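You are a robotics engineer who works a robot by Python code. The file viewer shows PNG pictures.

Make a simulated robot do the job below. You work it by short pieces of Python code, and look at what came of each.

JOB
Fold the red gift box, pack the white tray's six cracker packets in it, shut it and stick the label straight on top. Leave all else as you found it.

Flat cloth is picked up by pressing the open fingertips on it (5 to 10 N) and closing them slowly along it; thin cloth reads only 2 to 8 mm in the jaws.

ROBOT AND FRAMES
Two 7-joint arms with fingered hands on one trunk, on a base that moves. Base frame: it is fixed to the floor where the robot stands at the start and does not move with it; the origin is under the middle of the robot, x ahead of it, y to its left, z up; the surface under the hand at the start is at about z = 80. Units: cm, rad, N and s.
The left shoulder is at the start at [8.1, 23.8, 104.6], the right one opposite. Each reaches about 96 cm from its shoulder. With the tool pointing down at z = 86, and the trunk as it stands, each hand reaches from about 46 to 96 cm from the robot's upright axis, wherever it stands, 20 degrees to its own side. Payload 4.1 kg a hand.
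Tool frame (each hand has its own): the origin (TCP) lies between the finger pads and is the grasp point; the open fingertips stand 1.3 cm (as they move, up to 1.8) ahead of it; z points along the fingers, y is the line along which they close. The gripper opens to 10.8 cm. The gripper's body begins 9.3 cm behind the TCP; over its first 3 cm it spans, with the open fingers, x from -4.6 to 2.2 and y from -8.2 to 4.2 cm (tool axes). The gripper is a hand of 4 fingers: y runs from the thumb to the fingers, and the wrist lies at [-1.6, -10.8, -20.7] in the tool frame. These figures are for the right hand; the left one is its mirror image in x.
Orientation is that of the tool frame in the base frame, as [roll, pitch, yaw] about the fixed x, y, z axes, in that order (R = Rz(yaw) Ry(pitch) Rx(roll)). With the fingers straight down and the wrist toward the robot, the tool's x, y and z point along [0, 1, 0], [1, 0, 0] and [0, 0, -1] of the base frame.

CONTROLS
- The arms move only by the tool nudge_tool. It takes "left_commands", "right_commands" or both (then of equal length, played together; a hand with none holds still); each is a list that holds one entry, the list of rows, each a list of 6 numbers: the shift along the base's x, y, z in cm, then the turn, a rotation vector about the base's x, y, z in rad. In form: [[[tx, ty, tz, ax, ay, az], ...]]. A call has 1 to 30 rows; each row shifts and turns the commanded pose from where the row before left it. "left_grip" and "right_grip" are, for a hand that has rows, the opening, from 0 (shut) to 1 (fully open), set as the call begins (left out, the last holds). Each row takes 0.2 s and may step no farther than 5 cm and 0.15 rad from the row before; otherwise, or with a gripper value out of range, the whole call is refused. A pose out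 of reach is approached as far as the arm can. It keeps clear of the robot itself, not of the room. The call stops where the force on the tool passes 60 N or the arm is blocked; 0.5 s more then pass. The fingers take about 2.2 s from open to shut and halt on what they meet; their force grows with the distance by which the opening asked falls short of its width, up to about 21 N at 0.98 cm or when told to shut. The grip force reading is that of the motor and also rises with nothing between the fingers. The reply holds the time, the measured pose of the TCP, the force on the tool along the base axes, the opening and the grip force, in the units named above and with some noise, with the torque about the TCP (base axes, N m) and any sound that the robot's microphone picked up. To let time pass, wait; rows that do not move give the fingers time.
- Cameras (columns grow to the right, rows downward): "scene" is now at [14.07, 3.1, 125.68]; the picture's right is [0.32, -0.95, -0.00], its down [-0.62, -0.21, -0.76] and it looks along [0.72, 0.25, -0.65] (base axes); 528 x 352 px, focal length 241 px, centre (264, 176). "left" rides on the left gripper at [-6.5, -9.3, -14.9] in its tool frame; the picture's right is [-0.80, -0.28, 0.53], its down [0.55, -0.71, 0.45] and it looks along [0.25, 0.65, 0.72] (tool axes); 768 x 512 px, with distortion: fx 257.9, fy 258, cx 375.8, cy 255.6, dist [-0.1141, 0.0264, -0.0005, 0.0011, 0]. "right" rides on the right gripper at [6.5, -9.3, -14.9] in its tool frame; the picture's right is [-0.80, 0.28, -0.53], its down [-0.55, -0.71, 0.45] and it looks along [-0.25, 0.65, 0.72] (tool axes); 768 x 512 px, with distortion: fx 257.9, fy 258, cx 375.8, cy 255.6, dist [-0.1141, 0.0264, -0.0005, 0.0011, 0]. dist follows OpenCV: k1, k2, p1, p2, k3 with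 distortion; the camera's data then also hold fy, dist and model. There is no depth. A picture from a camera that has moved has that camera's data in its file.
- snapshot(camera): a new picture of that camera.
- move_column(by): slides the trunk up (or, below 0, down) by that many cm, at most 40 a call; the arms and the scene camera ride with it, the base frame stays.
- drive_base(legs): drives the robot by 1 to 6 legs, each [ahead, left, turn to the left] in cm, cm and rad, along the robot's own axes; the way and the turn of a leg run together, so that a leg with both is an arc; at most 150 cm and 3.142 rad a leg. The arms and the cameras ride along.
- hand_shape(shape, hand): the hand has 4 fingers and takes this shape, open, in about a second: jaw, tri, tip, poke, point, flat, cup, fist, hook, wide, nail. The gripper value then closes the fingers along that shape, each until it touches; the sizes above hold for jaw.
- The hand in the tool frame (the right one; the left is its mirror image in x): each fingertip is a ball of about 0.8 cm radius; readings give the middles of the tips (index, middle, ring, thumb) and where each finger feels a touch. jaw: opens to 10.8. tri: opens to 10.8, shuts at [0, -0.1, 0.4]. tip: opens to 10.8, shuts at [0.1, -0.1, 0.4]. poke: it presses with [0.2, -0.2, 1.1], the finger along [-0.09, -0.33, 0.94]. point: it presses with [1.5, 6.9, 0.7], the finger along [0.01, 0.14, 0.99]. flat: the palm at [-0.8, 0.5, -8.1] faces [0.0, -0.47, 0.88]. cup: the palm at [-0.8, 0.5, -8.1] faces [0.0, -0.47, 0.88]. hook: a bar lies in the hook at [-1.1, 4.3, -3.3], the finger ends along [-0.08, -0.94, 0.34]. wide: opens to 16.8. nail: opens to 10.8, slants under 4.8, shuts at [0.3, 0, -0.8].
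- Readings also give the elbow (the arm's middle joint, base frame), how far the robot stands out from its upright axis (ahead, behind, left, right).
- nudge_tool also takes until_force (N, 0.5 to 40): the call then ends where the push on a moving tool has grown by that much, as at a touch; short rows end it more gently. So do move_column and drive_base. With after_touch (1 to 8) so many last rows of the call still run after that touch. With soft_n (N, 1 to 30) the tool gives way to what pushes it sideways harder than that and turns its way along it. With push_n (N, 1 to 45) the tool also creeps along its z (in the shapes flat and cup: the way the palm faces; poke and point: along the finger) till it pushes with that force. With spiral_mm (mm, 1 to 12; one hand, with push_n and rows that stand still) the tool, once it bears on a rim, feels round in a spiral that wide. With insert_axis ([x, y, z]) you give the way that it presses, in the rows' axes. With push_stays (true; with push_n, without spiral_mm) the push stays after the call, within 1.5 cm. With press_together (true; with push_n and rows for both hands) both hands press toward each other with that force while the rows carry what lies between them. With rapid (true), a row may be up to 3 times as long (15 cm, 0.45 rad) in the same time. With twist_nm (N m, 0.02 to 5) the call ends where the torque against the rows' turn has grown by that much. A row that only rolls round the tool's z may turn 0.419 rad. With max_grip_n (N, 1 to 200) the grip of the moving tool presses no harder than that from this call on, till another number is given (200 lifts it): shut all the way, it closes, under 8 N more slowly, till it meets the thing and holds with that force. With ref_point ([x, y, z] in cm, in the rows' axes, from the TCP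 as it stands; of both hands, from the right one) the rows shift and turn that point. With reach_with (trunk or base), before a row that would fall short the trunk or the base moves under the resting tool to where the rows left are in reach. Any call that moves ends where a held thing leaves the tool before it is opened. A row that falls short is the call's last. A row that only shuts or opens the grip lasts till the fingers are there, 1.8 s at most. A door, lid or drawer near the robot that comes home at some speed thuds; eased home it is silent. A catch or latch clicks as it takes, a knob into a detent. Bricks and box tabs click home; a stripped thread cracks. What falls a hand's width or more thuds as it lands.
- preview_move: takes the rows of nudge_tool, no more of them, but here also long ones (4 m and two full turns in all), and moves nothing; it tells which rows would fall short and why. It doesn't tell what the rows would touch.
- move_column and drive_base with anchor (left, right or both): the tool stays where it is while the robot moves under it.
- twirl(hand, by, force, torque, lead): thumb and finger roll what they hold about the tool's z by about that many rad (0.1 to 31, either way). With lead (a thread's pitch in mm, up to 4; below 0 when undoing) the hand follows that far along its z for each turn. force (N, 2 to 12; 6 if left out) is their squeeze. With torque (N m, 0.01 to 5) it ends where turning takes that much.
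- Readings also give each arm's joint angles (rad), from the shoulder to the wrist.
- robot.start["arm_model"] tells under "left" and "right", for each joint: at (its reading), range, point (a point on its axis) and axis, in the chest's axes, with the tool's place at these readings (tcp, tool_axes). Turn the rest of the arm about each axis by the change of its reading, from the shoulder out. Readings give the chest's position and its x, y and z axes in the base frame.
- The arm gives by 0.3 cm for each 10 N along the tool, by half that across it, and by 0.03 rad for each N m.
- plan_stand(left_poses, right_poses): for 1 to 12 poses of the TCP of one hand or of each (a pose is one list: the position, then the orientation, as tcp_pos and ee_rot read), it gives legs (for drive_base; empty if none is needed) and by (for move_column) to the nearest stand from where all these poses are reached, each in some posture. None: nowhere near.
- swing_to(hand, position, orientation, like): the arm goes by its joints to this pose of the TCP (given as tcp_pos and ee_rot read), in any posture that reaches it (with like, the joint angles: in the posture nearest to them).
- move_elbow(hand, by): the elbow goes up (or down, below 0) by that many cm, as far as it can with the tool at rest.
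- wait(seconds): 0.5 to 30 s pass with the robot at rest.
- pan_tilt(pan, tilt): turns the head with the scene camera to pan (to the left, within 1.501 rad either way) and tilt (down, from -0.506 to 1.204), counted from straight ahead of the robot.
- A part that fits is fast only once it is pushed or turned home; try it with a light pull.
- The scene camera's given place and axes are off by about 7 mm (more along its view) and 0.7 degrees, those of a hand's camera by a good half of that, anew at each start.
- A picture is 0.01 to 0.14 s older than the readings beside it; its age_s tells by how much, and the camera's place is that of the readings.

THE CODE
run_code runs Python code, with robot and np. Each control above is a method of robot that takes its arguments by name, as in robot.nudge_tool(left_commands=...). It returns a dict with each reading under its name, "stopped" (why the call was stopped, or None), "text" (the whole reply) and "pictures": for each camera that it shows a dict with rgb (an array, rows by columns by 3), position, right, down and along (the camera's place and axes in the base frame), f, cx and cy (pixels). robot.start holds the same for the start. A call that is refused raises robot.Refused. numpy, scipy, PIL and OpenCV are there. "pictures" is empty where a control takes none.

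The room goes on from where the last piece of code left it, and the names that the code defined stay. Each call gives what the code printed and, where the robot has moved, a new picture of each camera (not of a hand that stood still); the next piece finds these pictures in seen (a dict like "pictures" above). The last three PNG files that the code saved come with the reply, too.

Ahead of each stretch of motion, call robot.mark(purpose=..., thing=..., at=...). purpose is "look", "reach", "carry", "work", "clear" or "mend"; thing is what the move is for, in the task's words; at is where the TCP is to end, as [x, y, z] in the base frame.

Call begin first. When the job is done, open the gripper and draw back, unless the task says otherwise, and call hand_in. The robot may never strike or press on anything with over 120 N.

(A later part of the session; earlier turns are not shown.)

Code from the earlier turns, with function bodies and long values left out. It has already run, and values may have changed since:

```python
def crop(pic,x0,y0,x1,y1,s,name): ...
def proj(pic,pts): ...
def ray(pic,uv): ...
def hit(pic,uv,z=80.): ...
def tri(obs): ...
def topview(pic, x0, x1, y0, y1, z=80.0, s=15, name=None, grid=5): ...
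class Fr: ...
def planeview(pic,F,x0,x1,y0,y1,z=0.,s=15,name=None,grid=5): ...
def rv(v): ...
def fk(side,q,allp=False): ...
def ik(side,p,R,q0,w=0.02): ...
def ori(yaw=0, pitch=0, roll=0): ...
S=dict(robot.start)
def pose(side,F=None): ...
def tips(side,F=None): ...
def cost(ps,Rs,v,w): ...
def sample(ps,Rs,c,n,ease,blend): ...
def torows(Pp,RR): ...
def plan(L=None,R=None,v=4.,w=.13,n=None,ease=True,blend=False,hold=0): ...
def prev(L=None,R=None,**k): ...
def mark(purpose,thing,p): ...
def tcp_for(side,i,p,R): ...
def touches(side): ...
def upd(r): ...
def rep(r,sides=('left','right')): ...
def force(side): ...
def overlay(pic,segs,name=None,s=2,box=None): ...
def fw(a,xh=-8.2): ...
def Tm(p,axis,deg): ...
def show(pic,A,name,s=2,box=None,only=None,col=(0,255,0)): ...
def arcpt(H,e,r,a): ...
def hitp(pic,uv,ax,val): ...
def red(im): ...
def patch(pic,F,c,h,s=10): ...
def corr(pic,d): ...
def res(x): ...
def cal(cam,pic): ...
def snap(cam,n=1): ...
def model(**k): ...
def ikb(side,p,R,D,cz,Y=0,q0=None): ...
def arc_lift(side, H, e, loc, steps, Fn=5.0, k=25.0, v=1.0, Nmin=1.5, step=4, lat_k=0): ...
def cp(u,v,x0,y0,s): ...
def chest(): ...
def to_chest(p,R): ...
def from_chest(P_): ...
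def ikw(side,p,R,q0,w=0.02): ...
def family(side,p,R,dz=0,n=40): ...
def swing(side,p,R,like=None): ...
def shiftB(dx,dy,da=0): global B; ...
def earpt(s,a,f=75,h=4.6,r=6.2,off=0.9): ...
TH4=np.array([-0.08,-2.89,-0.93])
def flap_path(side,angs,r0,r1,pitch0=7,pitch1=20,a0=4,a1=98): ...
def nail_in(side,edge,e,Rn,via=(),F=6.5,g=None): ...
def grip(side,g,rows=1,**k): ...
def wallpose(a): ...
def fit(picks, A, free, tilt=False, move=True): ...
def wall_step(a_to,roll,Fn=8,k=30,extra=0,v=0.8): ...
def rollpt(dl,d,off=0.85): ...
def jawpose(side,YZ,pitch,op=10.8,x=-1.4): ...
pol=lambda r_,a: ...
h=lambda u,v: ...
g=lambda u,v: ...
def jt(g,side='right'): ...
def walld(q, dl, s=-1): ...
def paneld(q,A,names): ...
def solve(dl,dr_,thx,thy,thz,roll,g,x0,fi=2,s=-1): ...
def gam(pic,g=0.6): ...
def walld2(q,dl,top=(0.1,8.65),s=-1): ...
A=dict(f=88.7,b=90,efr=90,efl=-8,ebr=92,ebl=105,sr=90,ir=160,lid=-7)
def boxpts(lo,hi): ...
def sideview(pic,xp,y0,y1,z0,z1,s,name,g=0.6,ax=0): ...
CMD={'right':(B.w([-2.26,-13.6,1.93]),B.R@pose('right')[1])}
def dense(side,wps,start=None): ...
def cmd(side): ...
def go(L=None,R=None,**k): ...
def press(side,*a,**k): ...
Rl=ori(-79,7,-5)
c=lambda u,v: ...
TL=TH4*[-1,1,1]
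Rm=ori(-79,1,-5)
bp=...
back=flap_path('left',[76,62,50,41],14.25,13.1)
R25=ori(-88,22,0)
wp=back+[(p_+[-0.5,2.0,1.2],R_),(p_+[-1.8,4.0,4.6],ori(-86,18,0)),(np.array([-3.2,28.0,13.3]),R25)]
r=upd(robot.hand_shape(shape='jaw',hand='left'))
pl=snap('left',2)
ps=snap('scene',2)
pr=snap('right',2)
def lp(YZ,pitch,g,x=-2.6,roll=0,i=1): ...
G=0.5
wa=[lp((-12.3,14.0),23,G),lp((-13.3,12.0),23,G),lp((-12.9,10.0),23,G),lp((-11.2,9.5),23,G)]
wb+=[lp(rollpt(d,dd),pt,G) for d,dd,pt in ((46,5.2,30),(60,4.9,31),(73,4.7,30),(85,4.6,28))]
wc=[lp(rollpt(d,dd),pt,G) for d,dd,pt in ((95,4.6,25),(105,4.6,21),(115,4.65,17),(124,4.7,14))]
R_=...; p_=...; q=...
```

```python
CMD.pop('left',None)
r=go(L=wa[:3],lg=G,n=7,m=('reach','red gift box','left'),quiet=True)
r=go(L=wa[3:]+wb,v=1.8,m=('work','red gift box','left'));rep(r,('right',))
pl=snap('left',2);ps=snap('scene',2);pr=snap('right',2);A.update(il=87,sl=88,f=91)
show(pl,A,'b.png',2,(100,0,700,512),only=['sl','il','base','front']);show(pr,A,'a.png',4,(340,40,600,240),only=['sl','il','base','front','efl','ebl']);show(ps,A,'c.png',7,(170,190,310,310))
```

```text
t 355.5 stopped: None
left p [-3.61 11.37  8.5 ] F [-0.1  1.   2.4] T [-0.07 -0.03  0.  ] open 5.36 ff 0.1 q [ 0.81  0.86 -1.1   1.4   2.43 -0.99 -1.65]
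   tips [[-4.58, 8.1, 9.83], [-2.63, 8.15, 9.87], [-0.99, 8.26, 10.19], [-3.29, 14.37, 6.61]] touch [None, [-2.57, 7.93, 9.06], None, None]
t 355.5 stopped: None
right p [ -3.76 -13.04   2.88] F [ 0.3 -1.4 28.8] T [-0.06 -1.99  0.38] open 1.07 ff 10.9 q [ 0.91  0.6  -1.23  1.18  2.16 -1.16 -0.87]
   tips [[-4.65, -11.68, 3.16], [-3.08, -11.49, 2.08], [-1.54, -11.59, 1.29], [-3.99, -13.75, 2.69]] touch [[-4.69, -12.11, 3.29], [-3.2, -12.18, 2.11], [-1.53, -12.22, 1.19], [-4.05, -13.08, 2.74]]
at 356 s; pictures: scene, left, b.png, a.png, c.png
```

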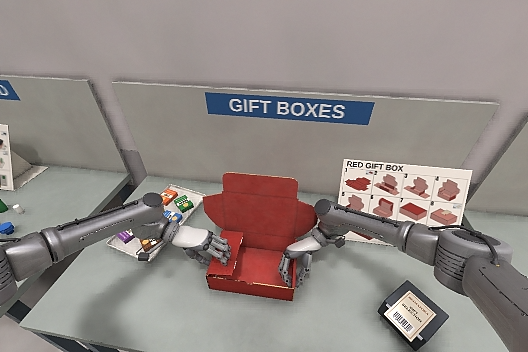

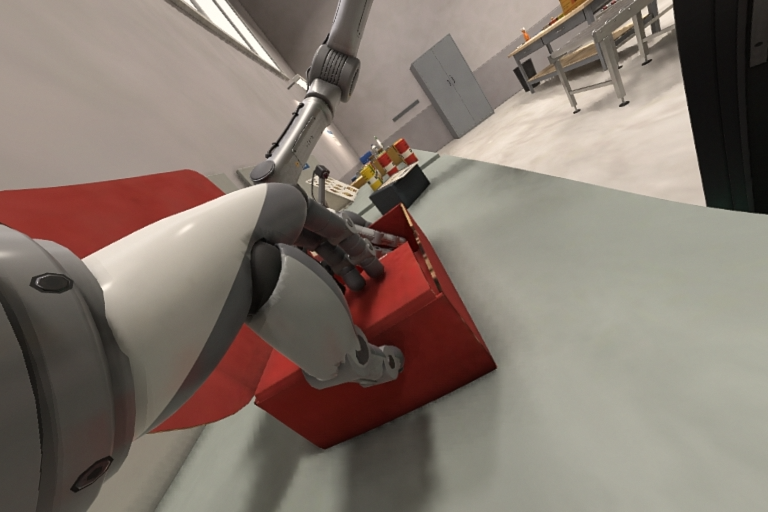

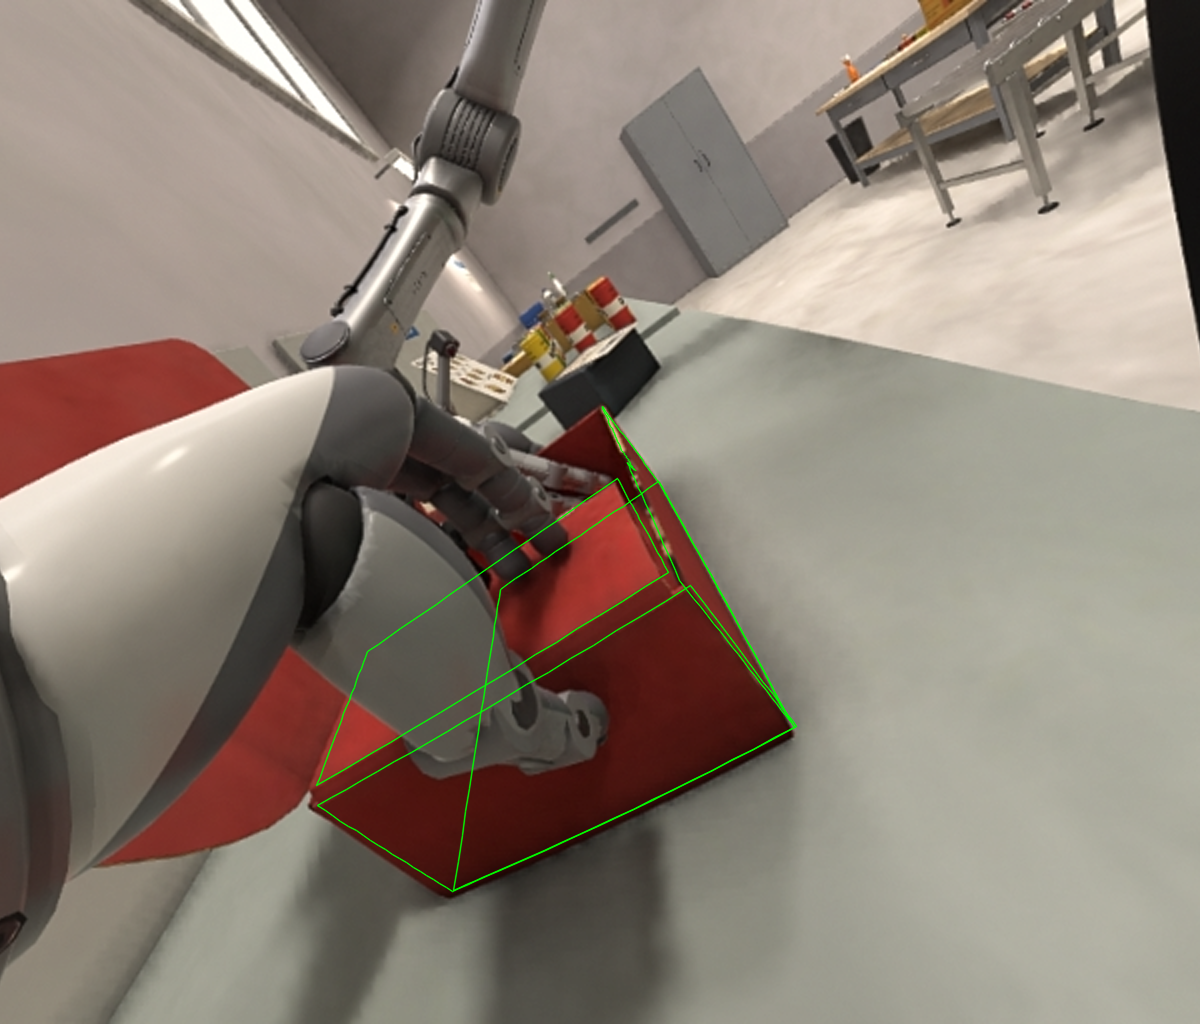

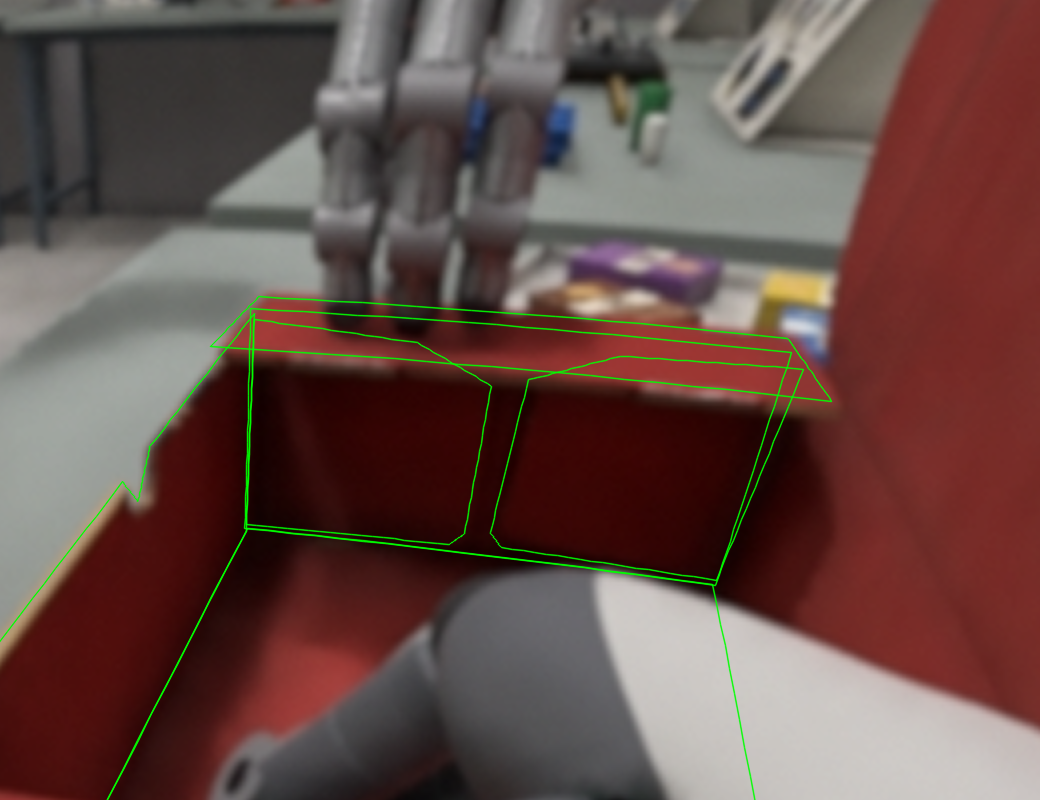

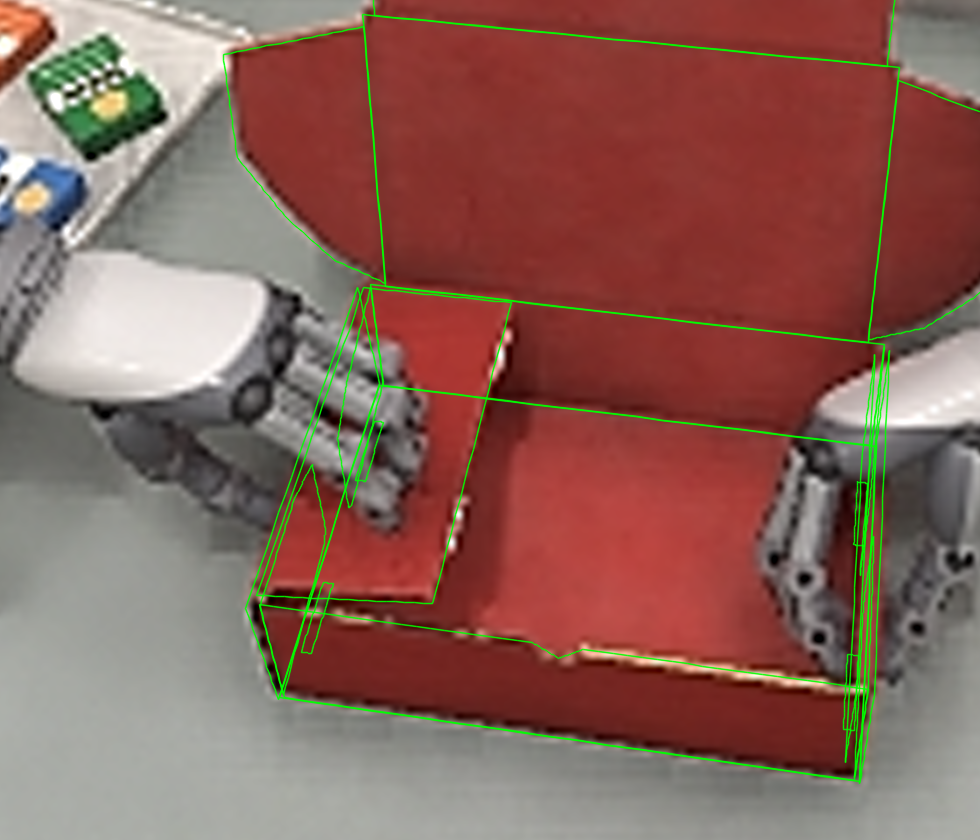

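```python
r=go(L=wc,v=0.5,w=0.05,until_force=10,m=('work','red gift box','left'));rep(r,('right',))
pl=snap('left',2);ps=snap('scene',2);pr=snap('right',2);A.update(il=126,sl=86)
show(pl,A,'b.png',2,(100,0,700,512),only=['sl','il','base','front']);show(pr,A,'a.png',4,(340,40,600,240),only=['sl','il','base','front'])
```

```text
t 357.4 stopped: None
left p [-3.51 11.57  6.12] F [1.3 0.  1.6] T [-0.06 -0.   -0.03] open 5.4 ff 0.0 q [ 0.94  0.89 -1.32  1.54  2.22 -0.78 -1.42]
   tips [[-4.45, 8.06, 6.59], [-2.64, 8.09, 6.58], [-0.86, 8.15, 6.98], [-3.23, 14.95, 5.04]] touch [[-4.38, 8.41, 5.95], [-2.86, 8.18, 5.74], None, None]
t 357.4 stopped: None
right p [ -3.76 -13.04   2.88] F [ 0.2 -0.4 28.7] T [-0.08 -2.    0.38] open 1.07 ff 11.3 q [ 0.91  0.6  -1.23  1.19  2.16 -1.16 -0.86]
   tips [[-4.65, -11.69, 3.16], [-3.08, -11.49, 2.09], [-1.54, -11.58, 1.3], [-3.99, -13.75, 2.69]] touch [[-4.68, -12.13, 3.23], [-3.14, -12.21, 2.05], [-1.63, -12.18, 1.27], [-4.01, -13.2, 2.75]]
at 357 s; pictures: scene, left, b.png, a.png
```

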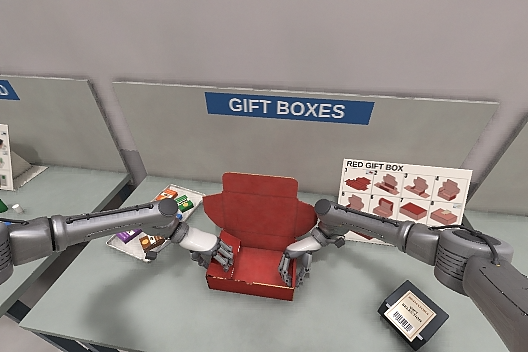

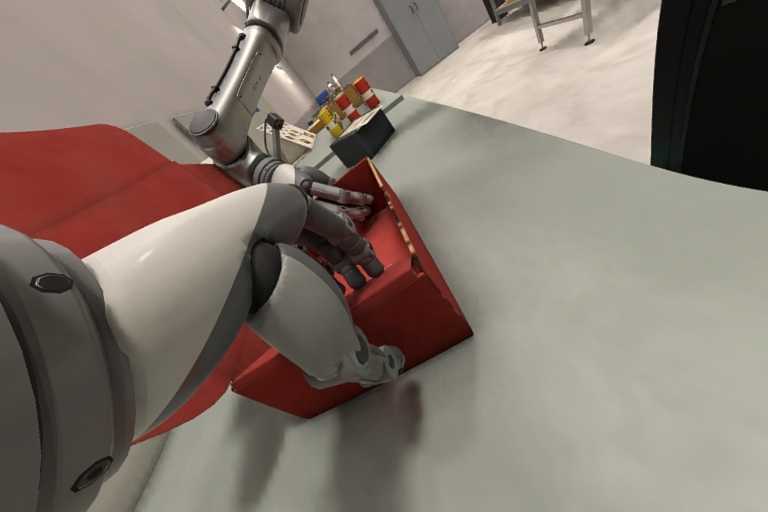

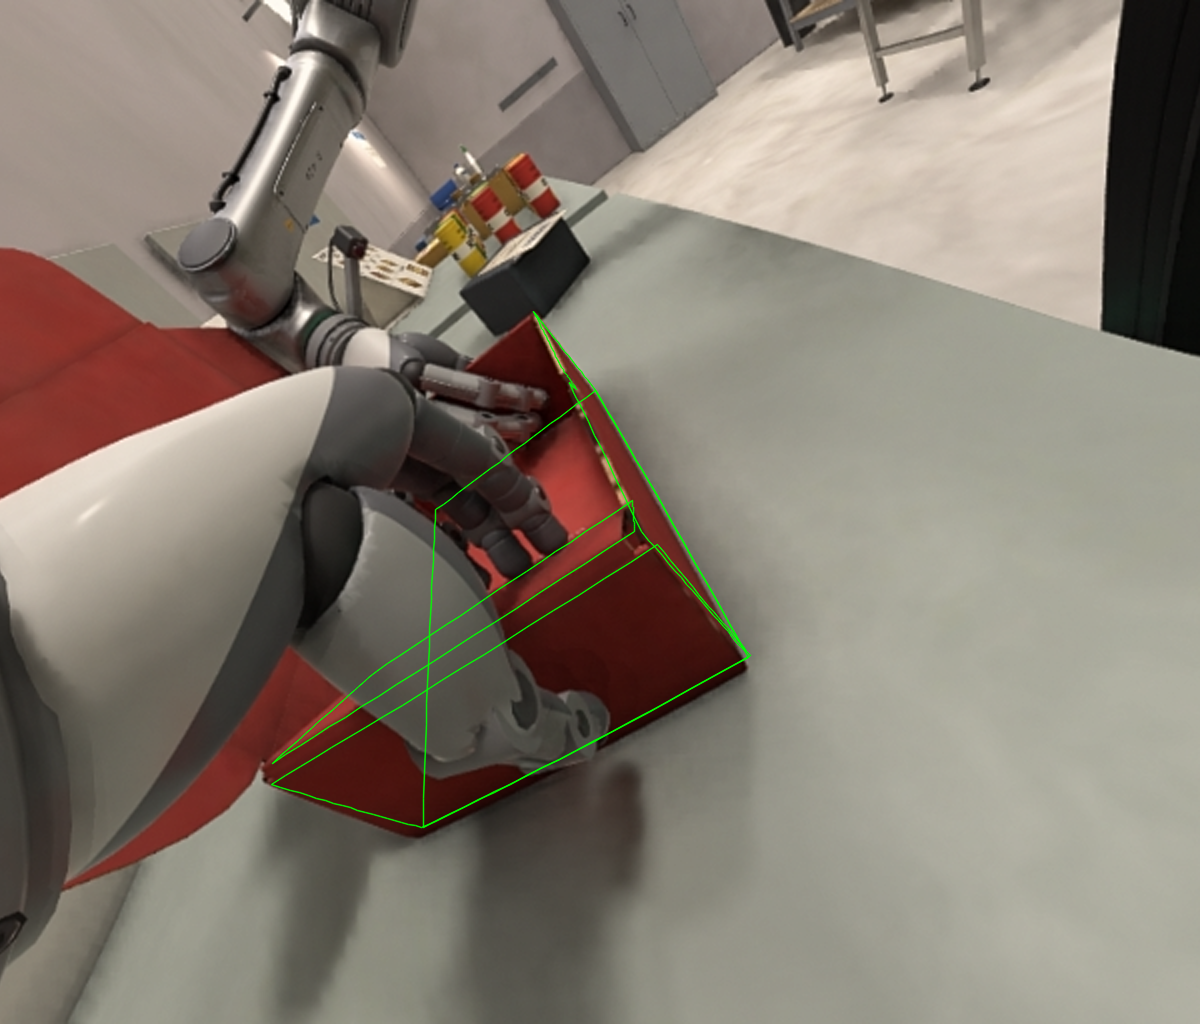

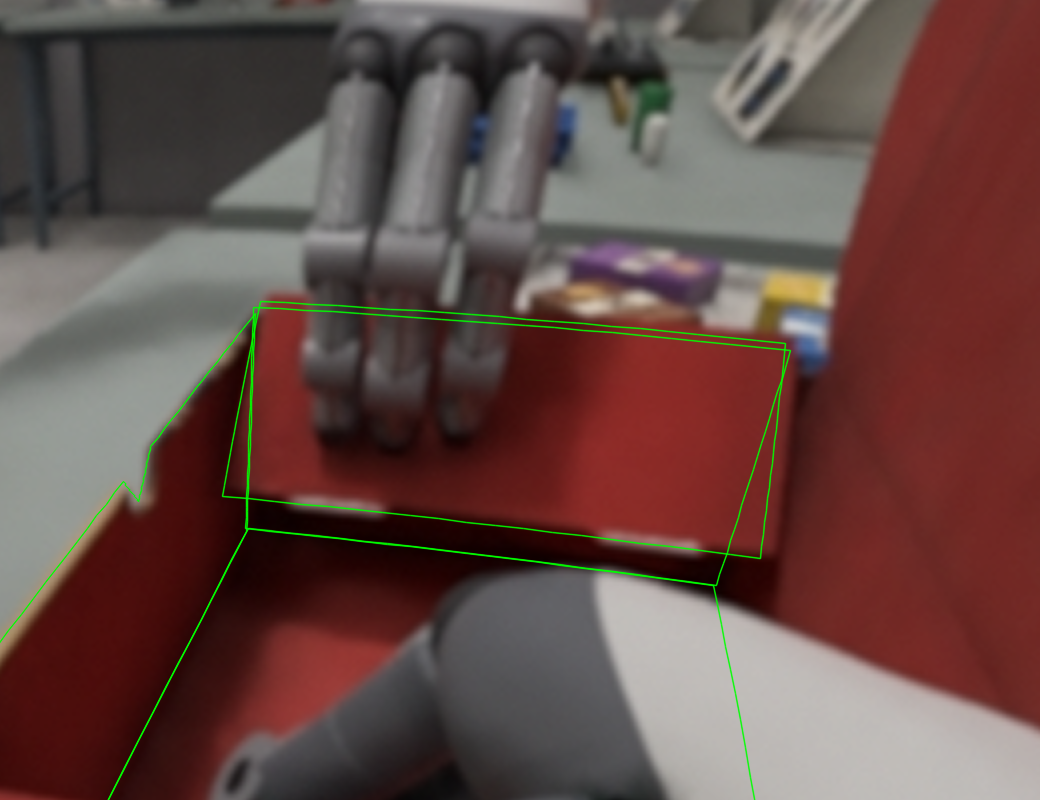

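```python
c=lambda u,v:cp(u,v,100,0,2);c2=lambda u,v:cp(u,v,340,40,4)
picks=[(pl,c(746,665),'base',3),(pl,c(419,834),'base',2),(pl,c(645,549),'sl',1),(pl,c(266,780),'sl',2),(pl,c(535,314),'front',1),(pr,c2(776,552),'il',2),(pr,c2(138,503),'front',3)]
x=fit(picks,A,['f','sl','il'])
pR,RR=pose('right');print(pR,np.round(RR,2));print(np.round(rv([0,np.radians(37),0])@ori(91,2,0),2))
Mi=np.diag([1,-1,1.]);RLs=Mi@RR@np.diag([-1,1,1.]);print(np.round(RLs,2));print(np.round(rv([0,np.radians(37),0])@ori(-91,2,0),2))
```

```text
shift [0.25 0.24] turn -0.20 z -0.00 tilt [ 0. -0.] {'f': np.float64(88.7), 'sl': np.float64(88.9), 'il': np.float64(119.5)}
[[-1.0, 0.5], [-0.4, -0.4], [0.7, -1.1], [0.5, 0.8], [-0.0, -1.6], [0.3, 0.2], [0.6, -1.6]]
[ -3.76079938 -13.04031872   2.88      ] [[-0.8  -0.01 -0.6 ]
 [-0.04  1.    0.03]
 [ 0.6   0.05 -0.8 ]]
[[-0.8   0.01 -0.6 ]
 [-0.02  1.    0.03]
 [ 0.6   0.04 -0.8 ]]
[[ 0.8  -0.01 -0.6 ]
 [-0.04 -1.   -0.03]
 [-0.6   0.05 -0.8 ]]
[[ 0.8   0.01 -0.6 ]
 [-0.02 -1.   -0.03]
 [-0.6   0.04 -0.8 ]]
at 357 s; pictures: none, as the robot has not moved
```

```python
shiftB(x[0],x[1],np.degrees(x[2]));A.update(f=89,sl=89,il=120)
def rp_(ring,roll,pitch,y):
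    R_=rv([0,np.radians(roll),0])@ori(-91,pitch,0);p_=np.array([ring[0],0,ring[1]])-R_@jt(0.06,'left')[2];p_[1]=y
    return (p_,R_)
wp=[rp_((-1.2,4.6),10,9,12.2),rp_((-1.45,3.4),22,5,12.8),rp_((-1.65,2.75),35,2,13.1)]
print([np.round(w[0],2) for w in wp]);prev(L=wp)
r=go(L=wp,lg=0.0,max_grip_n=12,n=10,hold=1,until_force=22,m=('work','red gift box','left'));rep(r,('right',))
pl=snap('left',2);ps=snap('scene',2);pr=snap('right',3);A.update(il=180,sl=90)
crop(gam(pl),150,150,520,460,3,'b.png');crop(gam(pr),370,60,600,240,5,'a.png')
```

```text
[array([-3.97, 12.2 ,  4.91]), array([-4.06, 12.8 ,  4.35]), array([-3.95, 13.1 ,  4.31])]
6 rows: every row is in reach
left fingertips at the last pose, as now bent (base frame): [[71.4, 29.9, 84.6], [72.8, 30.1, 83.6], [74.5, 30.3, 82.9], [71.4, 37.0, 83.7]]
t 360.1 stopped: None
left p [-3.91 12.92  4.48] F [ 0.9 -1.   3.2] T [-0.16 -0.09  0.01] open 3.83 ff 0.1 q [ 1.08  0.47 -1.37  0.74  2.28 -1.51 -1.27]
   tips [[-4.9, 9.41, 4.86], [-3.27, 9.33, 3.76], [-1.67, 8.8, 3.0], [-4.02, 14.41, 4.21]] touch [None, [-3.22, 9.79, 3.4], [-1.82, 9.41, 2.87], None]
t 360.1 stopped: None
right p [ -3.95 -13.28   2.81] F [-0.3 -1.  30.5] T [-0.09 -2.03  0.39] open 1.13 ff 11.6 q [ 0.91  0.6  -1.23  1.18  2.15 -1.16 -0.87]
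   tips [[-4.84, -11.84, 3.2], [-3.28, -11.72, 2.02], [-1.74, -11.81, 1.23], [-4.09, -14.01, 2.69]] touch [[-4.81, -12.48, 3.18], [-3.29, -12.38, 1.99], [-1.66, -12.42, 1.18], [-4.17, -13.39, 2.59]]
at 361 s; pictures: scene, left, b.png, a.png
```

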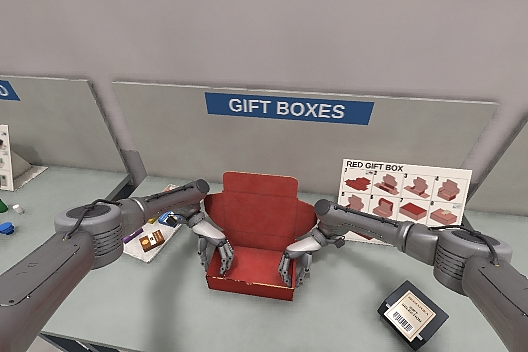

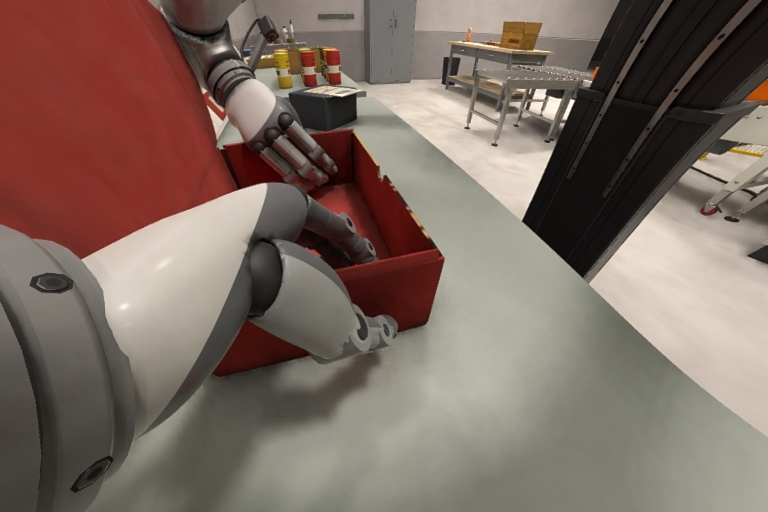

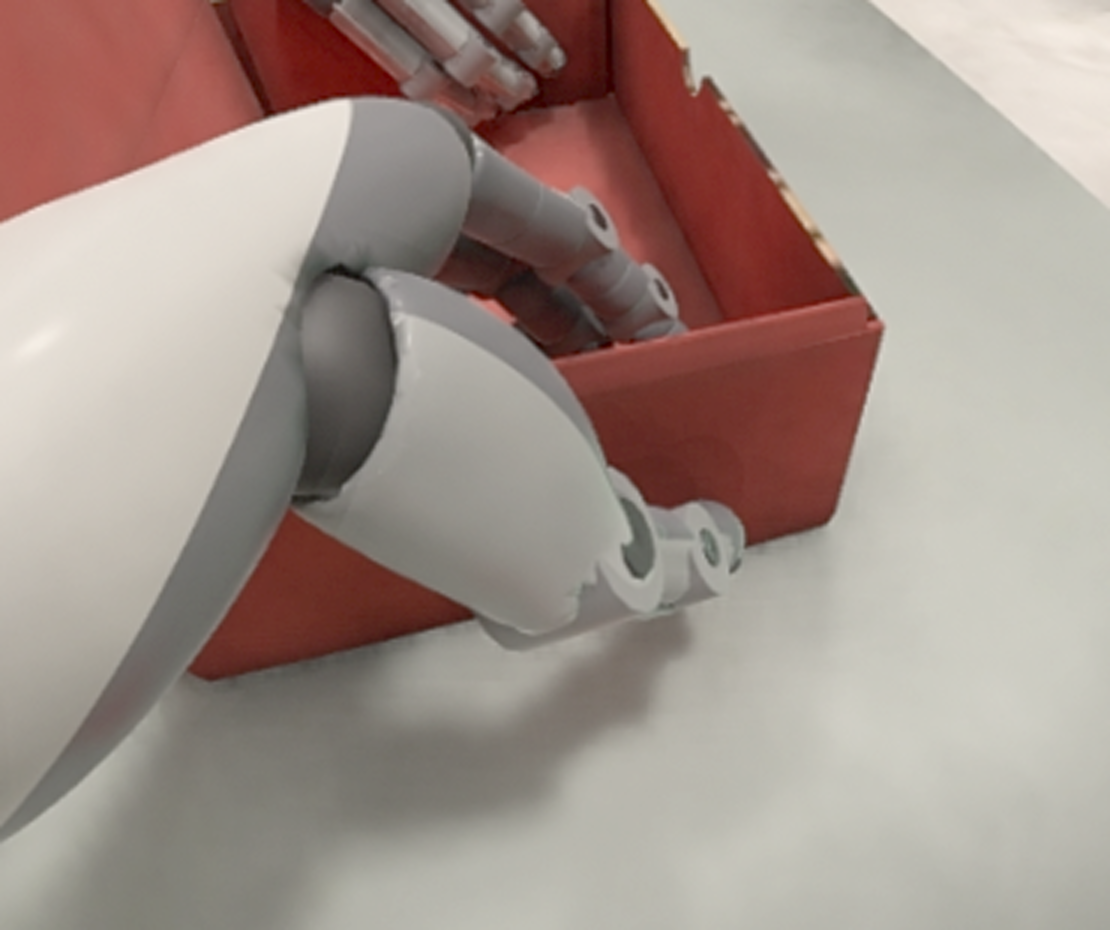

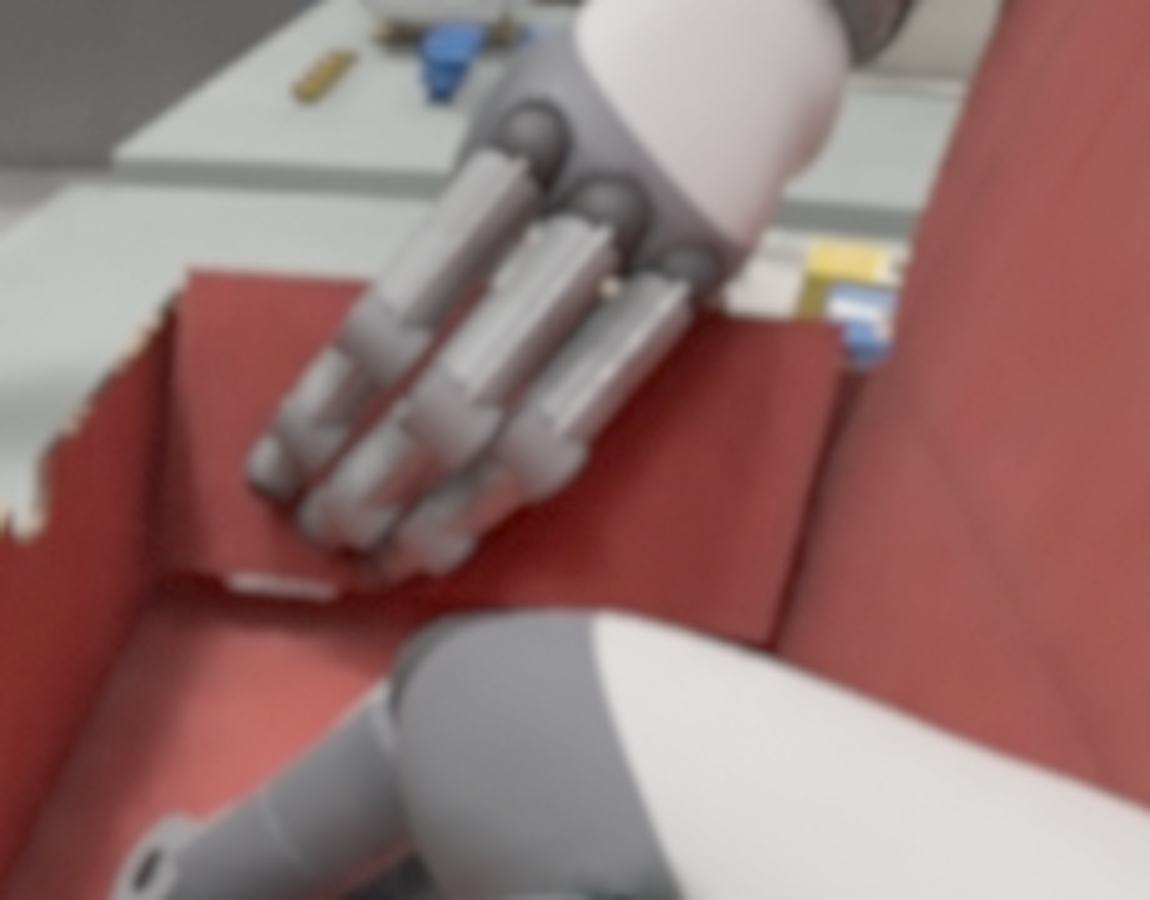

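```python
print(robot.start['arm_model']['left']['range'])
p,R=cmd('left');print(p)
r=go(L=[(p+[0,-0.25,-0.15],None)],lg=0.01,n=3,ease=False,hold=2,max_grip_n=14,m=('work','red gift box','left'));rep(r,('right',));print(S['left_fingertips'])
```

```text
[[-1.15192, 2.96706], [-0.40143, 2.56563], [-2.56563, 2.56563], [0.03491, 2.51327], [-2.86234, 2.86234], [-2.00713, 2.00713], [-3.00197, 3.00197]]
[-3.94971698 13.1         4.3123918 ]
t 363.1 stopped: None
left p [-3.84 12.92  4.23] F [0.6 2.2 1.4] T [-0.03 -0.04 -0.04] open 3.24 ff 14.0 q [ 1.08  0.47 -1.38  0.74  2.28 -1.5  -1.26]
   tips [[-4.71, 10.02, 4.41], [-3.26, 9.49, 3.47], [-1.63, 9.1, 2.89], [-3.98, 13.56, 4.17]] touch [[-4.69, 10.58, 4.28], [-3.26, 10.04, 3.17], [-1.61, 9.81, 2.53], [-4.0, 13.01, 4.21]]
t 363.1 stopped: None
right p [ -3.95 -13.26   2.8 ] F [-0.2 -2.2 30.6] T [-0.09 -2.02  0.39] open 1.08 ff 10.9 q [ 0.91  0.6  -1.23  1.18  2.15 -1.16 -0.87]
   tips [[-4.83, -11.82, 3.19], [-3.26, -11.71, 2.01], [-1.72, -11.8, 1.22], [-4.14, -13.96, 2.59]] touch [[-4.82, -12.41, 3.1], [-3.39, -12.42, 1.96], [-1.76, -12.4, 1.17], [-4.2, -13.3, 2.6]]
[[-0.76, 2.9, 0.45], [0.98, 3.4, 0.41], [2.66, 3.76, -0.03], [-0.1, -0.64, 0.11]]
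at 363 s; pictures: scene, left
```

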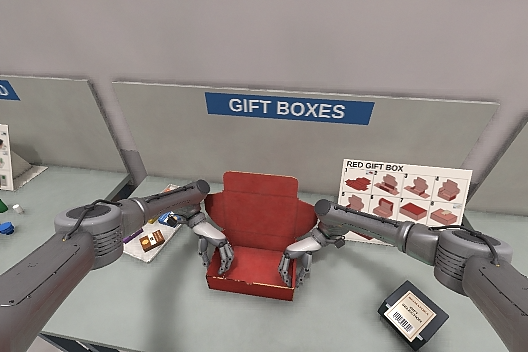

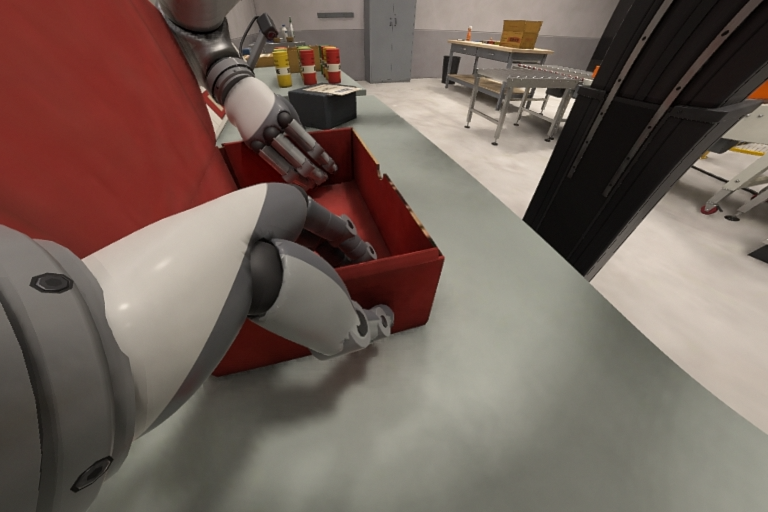

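```python
pl=snap('left',3);ps=snap('scene',3);pr=snap('right',4);A.update(il=153,sl=90)
crop(gam(pl),330,190,470,340,7,'b.png');show(dict(pr,rgb=gam(pr,0.6)),A,'a.png',6,(370,80,570,220),only=['sl','il','base','front','efl','ebl','back']);crop(gam(ps,0.7),195,205,265,300,11,'c.png')
print(walld(tips('left'),153,s=1))
```

```text
(array([ 0.37600265,  0.42662717,  0.5010353 , -2.88314015]), array([4.45400989, 5.53568823, 6.22938638, 3.0653571 ]))
at 363 s; pictures: b.png, a.png, c.png
```

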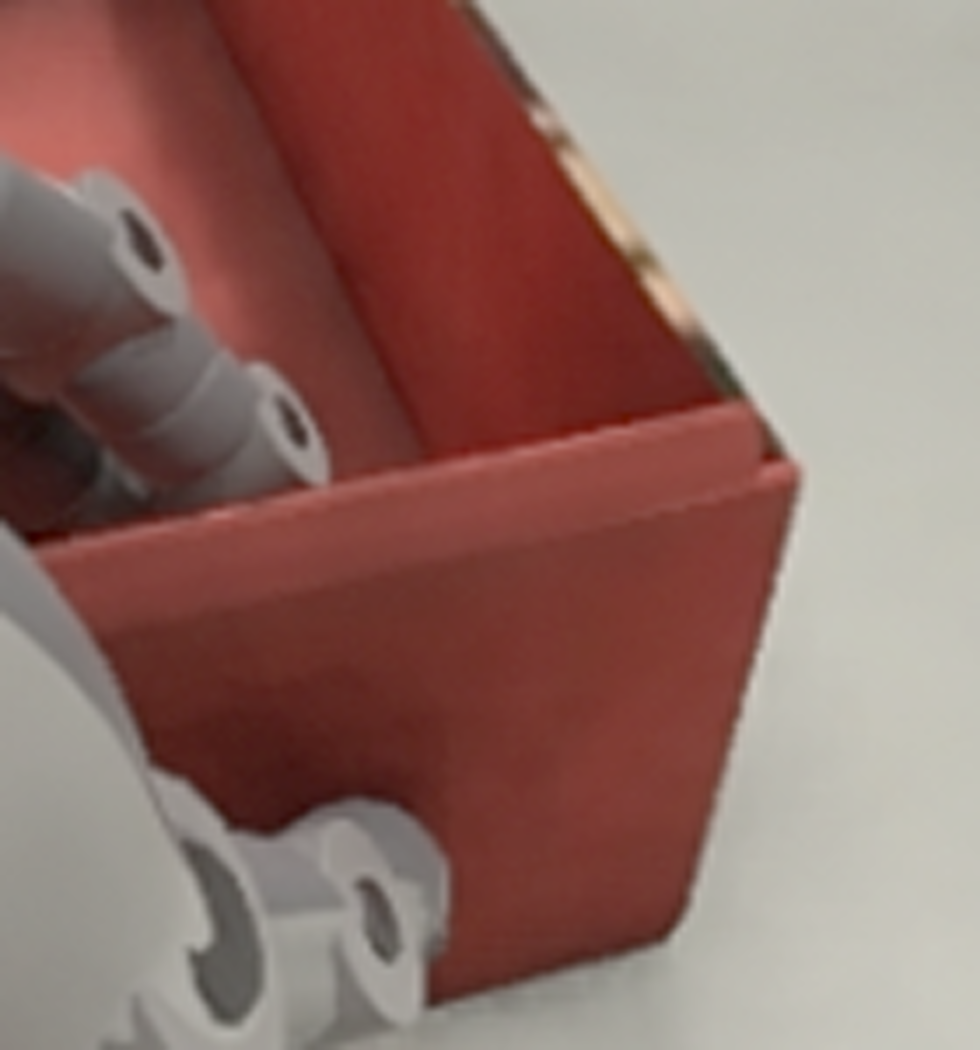

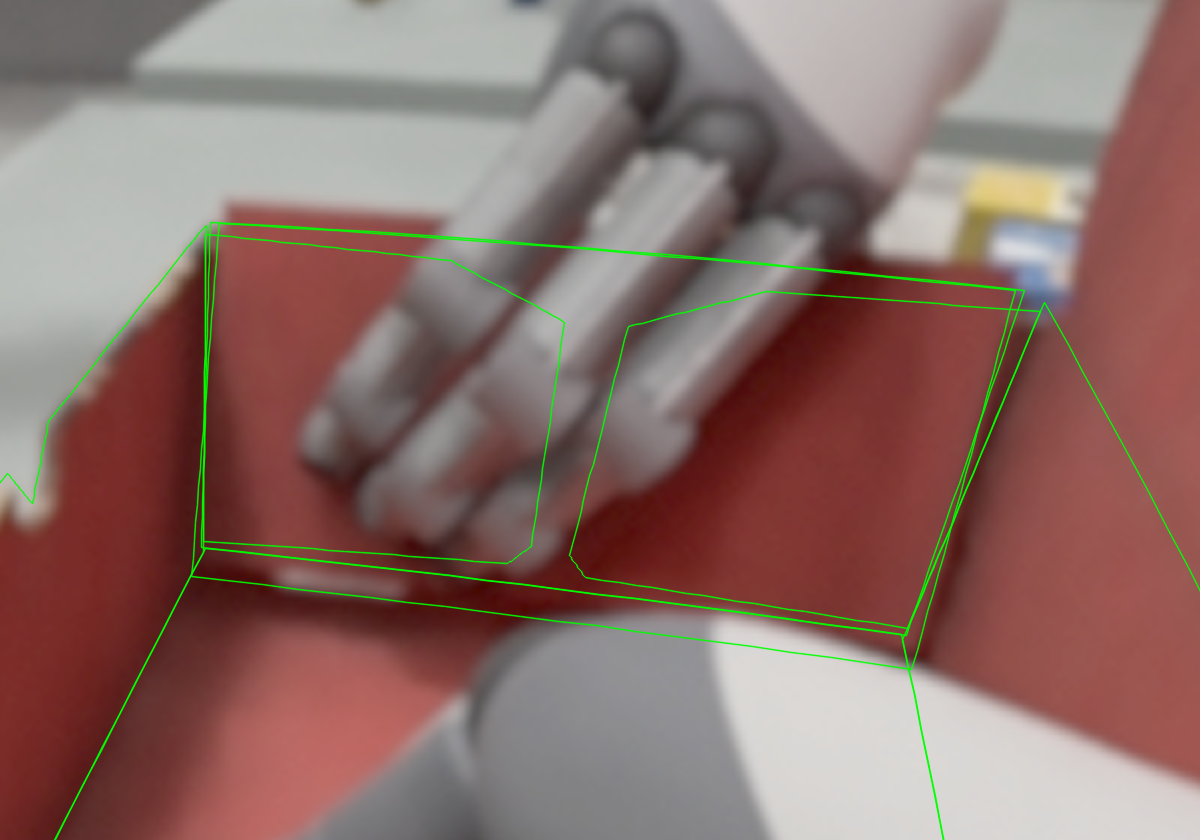

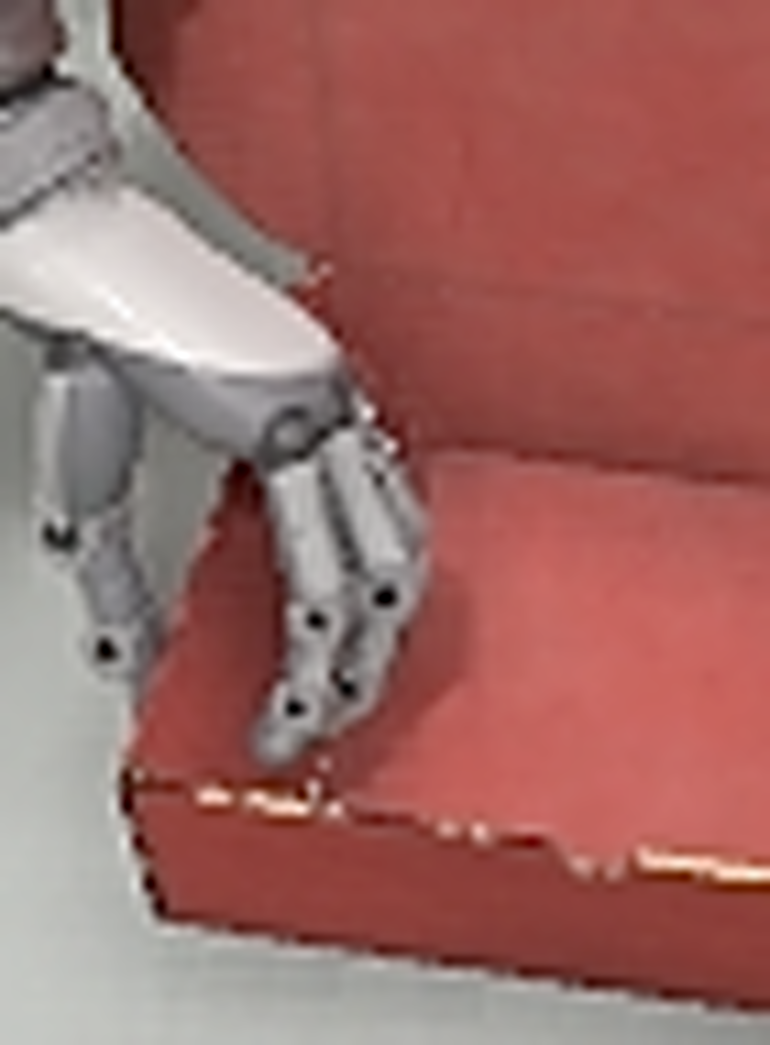

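```python
mark('work','red gift box',pose('left')[0])
r=grip('left',0.0,rows=1,max_grip_n=200);rep(r,('right',));print(S['left_fingertips'])
```

```text
t 363.8 stopped: None
left p [-3.91 13.03  4.17] F [2.  4.3 0.4] T [-0.01 -0.01 -0.05] open 2.87 ff 21.0 q [ 1.08  0.47 -1.38  0.74  2.27 -1.5  -1.26]
   tips [[-4.76, 10.28, 4.45], [-3.33, 9.82, 3.4], [-1.64, 9.39, 2.81], [-4.15, 13.53, 4.19]] touch [[-4.77, 10.77, 4.28], [-3.32, 10.33, 3.22], [-1.73, 10.03, 2.62], [-4.19, 13.05, 4.18]]
t 363.8 stopped: None
right p [ -3.94 -13.26   2.8 ] F [-0.9 -1.9 31.2] T [-0.08 -2.07  0.35] open 1.08 ff 11.0 q [ 0.91  0.6  -1.23  1.19  2.15 -1.16 -0.87]
   tips [[-4.93, -11.93, 3.16], [-3.25, -11.71, 2.01], [-1.71, -11.8, 1.22], [-4.13, -13.96, 2.59]] touch [[-4.86, -12.38, 3.12], [-3.31, -12.5, 2.01], [-1.65, -12.4, 1.24], [-4.29, -13.37, 2.56]]
[[-0.8, 2.76, 0.35], [0.98, 3.18, 0.41], [2.71, 3.59, -0.07], [-0.22, -0.5, 0.1]]
at 364 s; pictures: scene, left
```

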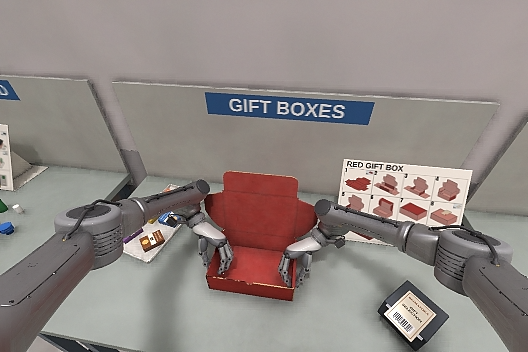

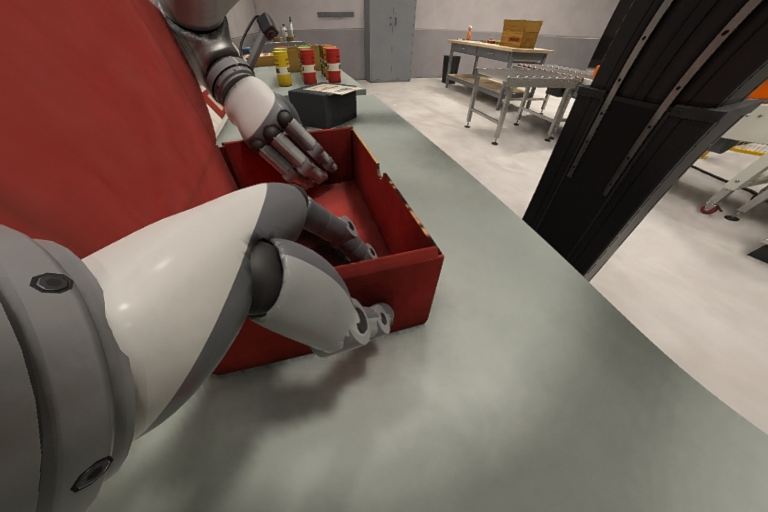

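```python
p,R=cmd('left')
r=go(L=[(p+[0,0.1,-0.3],None)],lg=0.1,n=4,ease=False,hold=4,m=('work','red gift box','left'));rep(r,('right',));print(S['left_fingertips'])
```

```text
t 366.3 stopped: None
left p [-3.8  13.05  4.11] F [-0.5  5.4  6.2] T [-0.06 -0.   -0.01] open 2.9 ff 20.8 q [ 1.08  0.45 -1.37  0.71  2.27 -1.51 -1.27]
   tips [[-4.69, 10.35, 4.39], [-3.1, 9.91, 3.41], [-1.59, 9.68, 2.68], [-4.03, 13.56, 4.13]] touch [[-4.79, 10.95, 4.19], [-3.15, 10.61, 3.26], [-1.55, 10.16, 2.49], [-3.96, 12.96, 4.11]]
t 366.3 stopped: None
right p [ -3.95 -13.26   2.8 ] F [ 0.6 -1.7 30.7] T [-0.07 -2.02  0.41] open 1.07 ff 10.9 q [ 0.91  0.6  -1.23  1.18  2.15 -1.16 -0.87]
   tips [[-4.8, -11.81, 3.17], [-3.26, -11.71, 2.01], [-1.72, -11.8, 1.22], [-4.14, -13.96, 2.59]] touch [[-4.82, -12.43, 3.12], [-3.35, -12.42, 2.03], [-1.73, -12.34, 1.22], [-4.13, -13.37, 2.62]]
[[-0.83, 2.71, 0.38], [1.05, 3.11, 0.28], [2.71, 3.31, 0.02], [-0.22, -0.5, 0.1]]
at 366 s; pictures: scene
```

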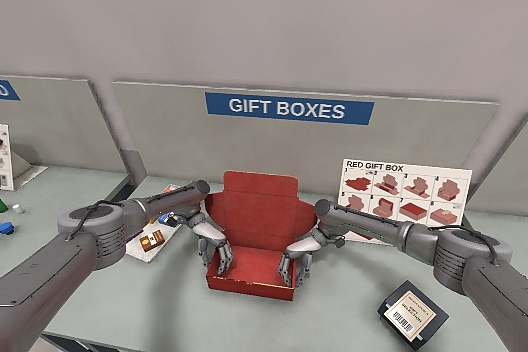

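```python
p,R=cmd('left')
r=go(L=[(p+[0,0,-1.7],None)],v=0.17,ease=False,until_force=26,m=('work','red gift box','left'));rep(r,('right',));print(S['left_fingertips'])
pl=snap('left',3);pr=snap('right',4)
crop(gam(pl),330,190,470,340,7,'b.png');crop(gam(pr,0.6),370,80,570,220,6,'a.png')
```

```text
t 369.0 stopped: stopped in row 10 (left hand): the force on the tool changed by as much as was asked; the commanded pose now lies on the row's line, as far along as the tool got
left p [-3.36 13.37  3.25] F [-0.9  4.1  6.5] T [ 0.07 -0.33 -0.25] open 2.49 ff 21.4 q [ 1.07  0.42 -1.35  0.65  2.23 -1.53 -1.33]
   tips [[-4.24, 11.08, 3.56], [-2.64, 10.79, 2.65], [-1.09, 10.78, 1.77], [-3.58, 13.59, 3.37]] touch [[-4.24, 11.57, 3.51], [-2.69, 11.46, 2.57], [-1.08, 11.32, 1.77], [-3.62, 12.91, 3.3]]
t 369.0 stopped: stopped in row 10 (left hand): the force on the tool changed by as much as was asked; the commanded pose now lies on the row's line, as far along as the tool got
right p [ -3.95 -13.28   2.85] F [ 0.5  0.2 30.5] T [-0.1  -2.01  0.39] open 1.07 ff 11.4 q [ 0.91  0.6  -1.23  1.18  2.15 -1.17 -0.87]
   tips [[-4.8, -11.82, 3.22], [-3.27, -11.73, 2.06], [-1.67, -11.78, 1.33], [-4.2, -13.87, 2.76]] touch [[-4.81, -12.44, 3.19], [-3.36, -12.38, 2.0], [-1.84, -12.24, 0.82], [-4.22, -13.3, 2.7]]
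[[-0.81, 2.32, 0.28], [1.04, 2.53, 0.16], [2.82, 2.47, 0.05], [-0.26, -0.21, 0.02]]
at 369 s; pictures: scene, left, b.png, a.png
```

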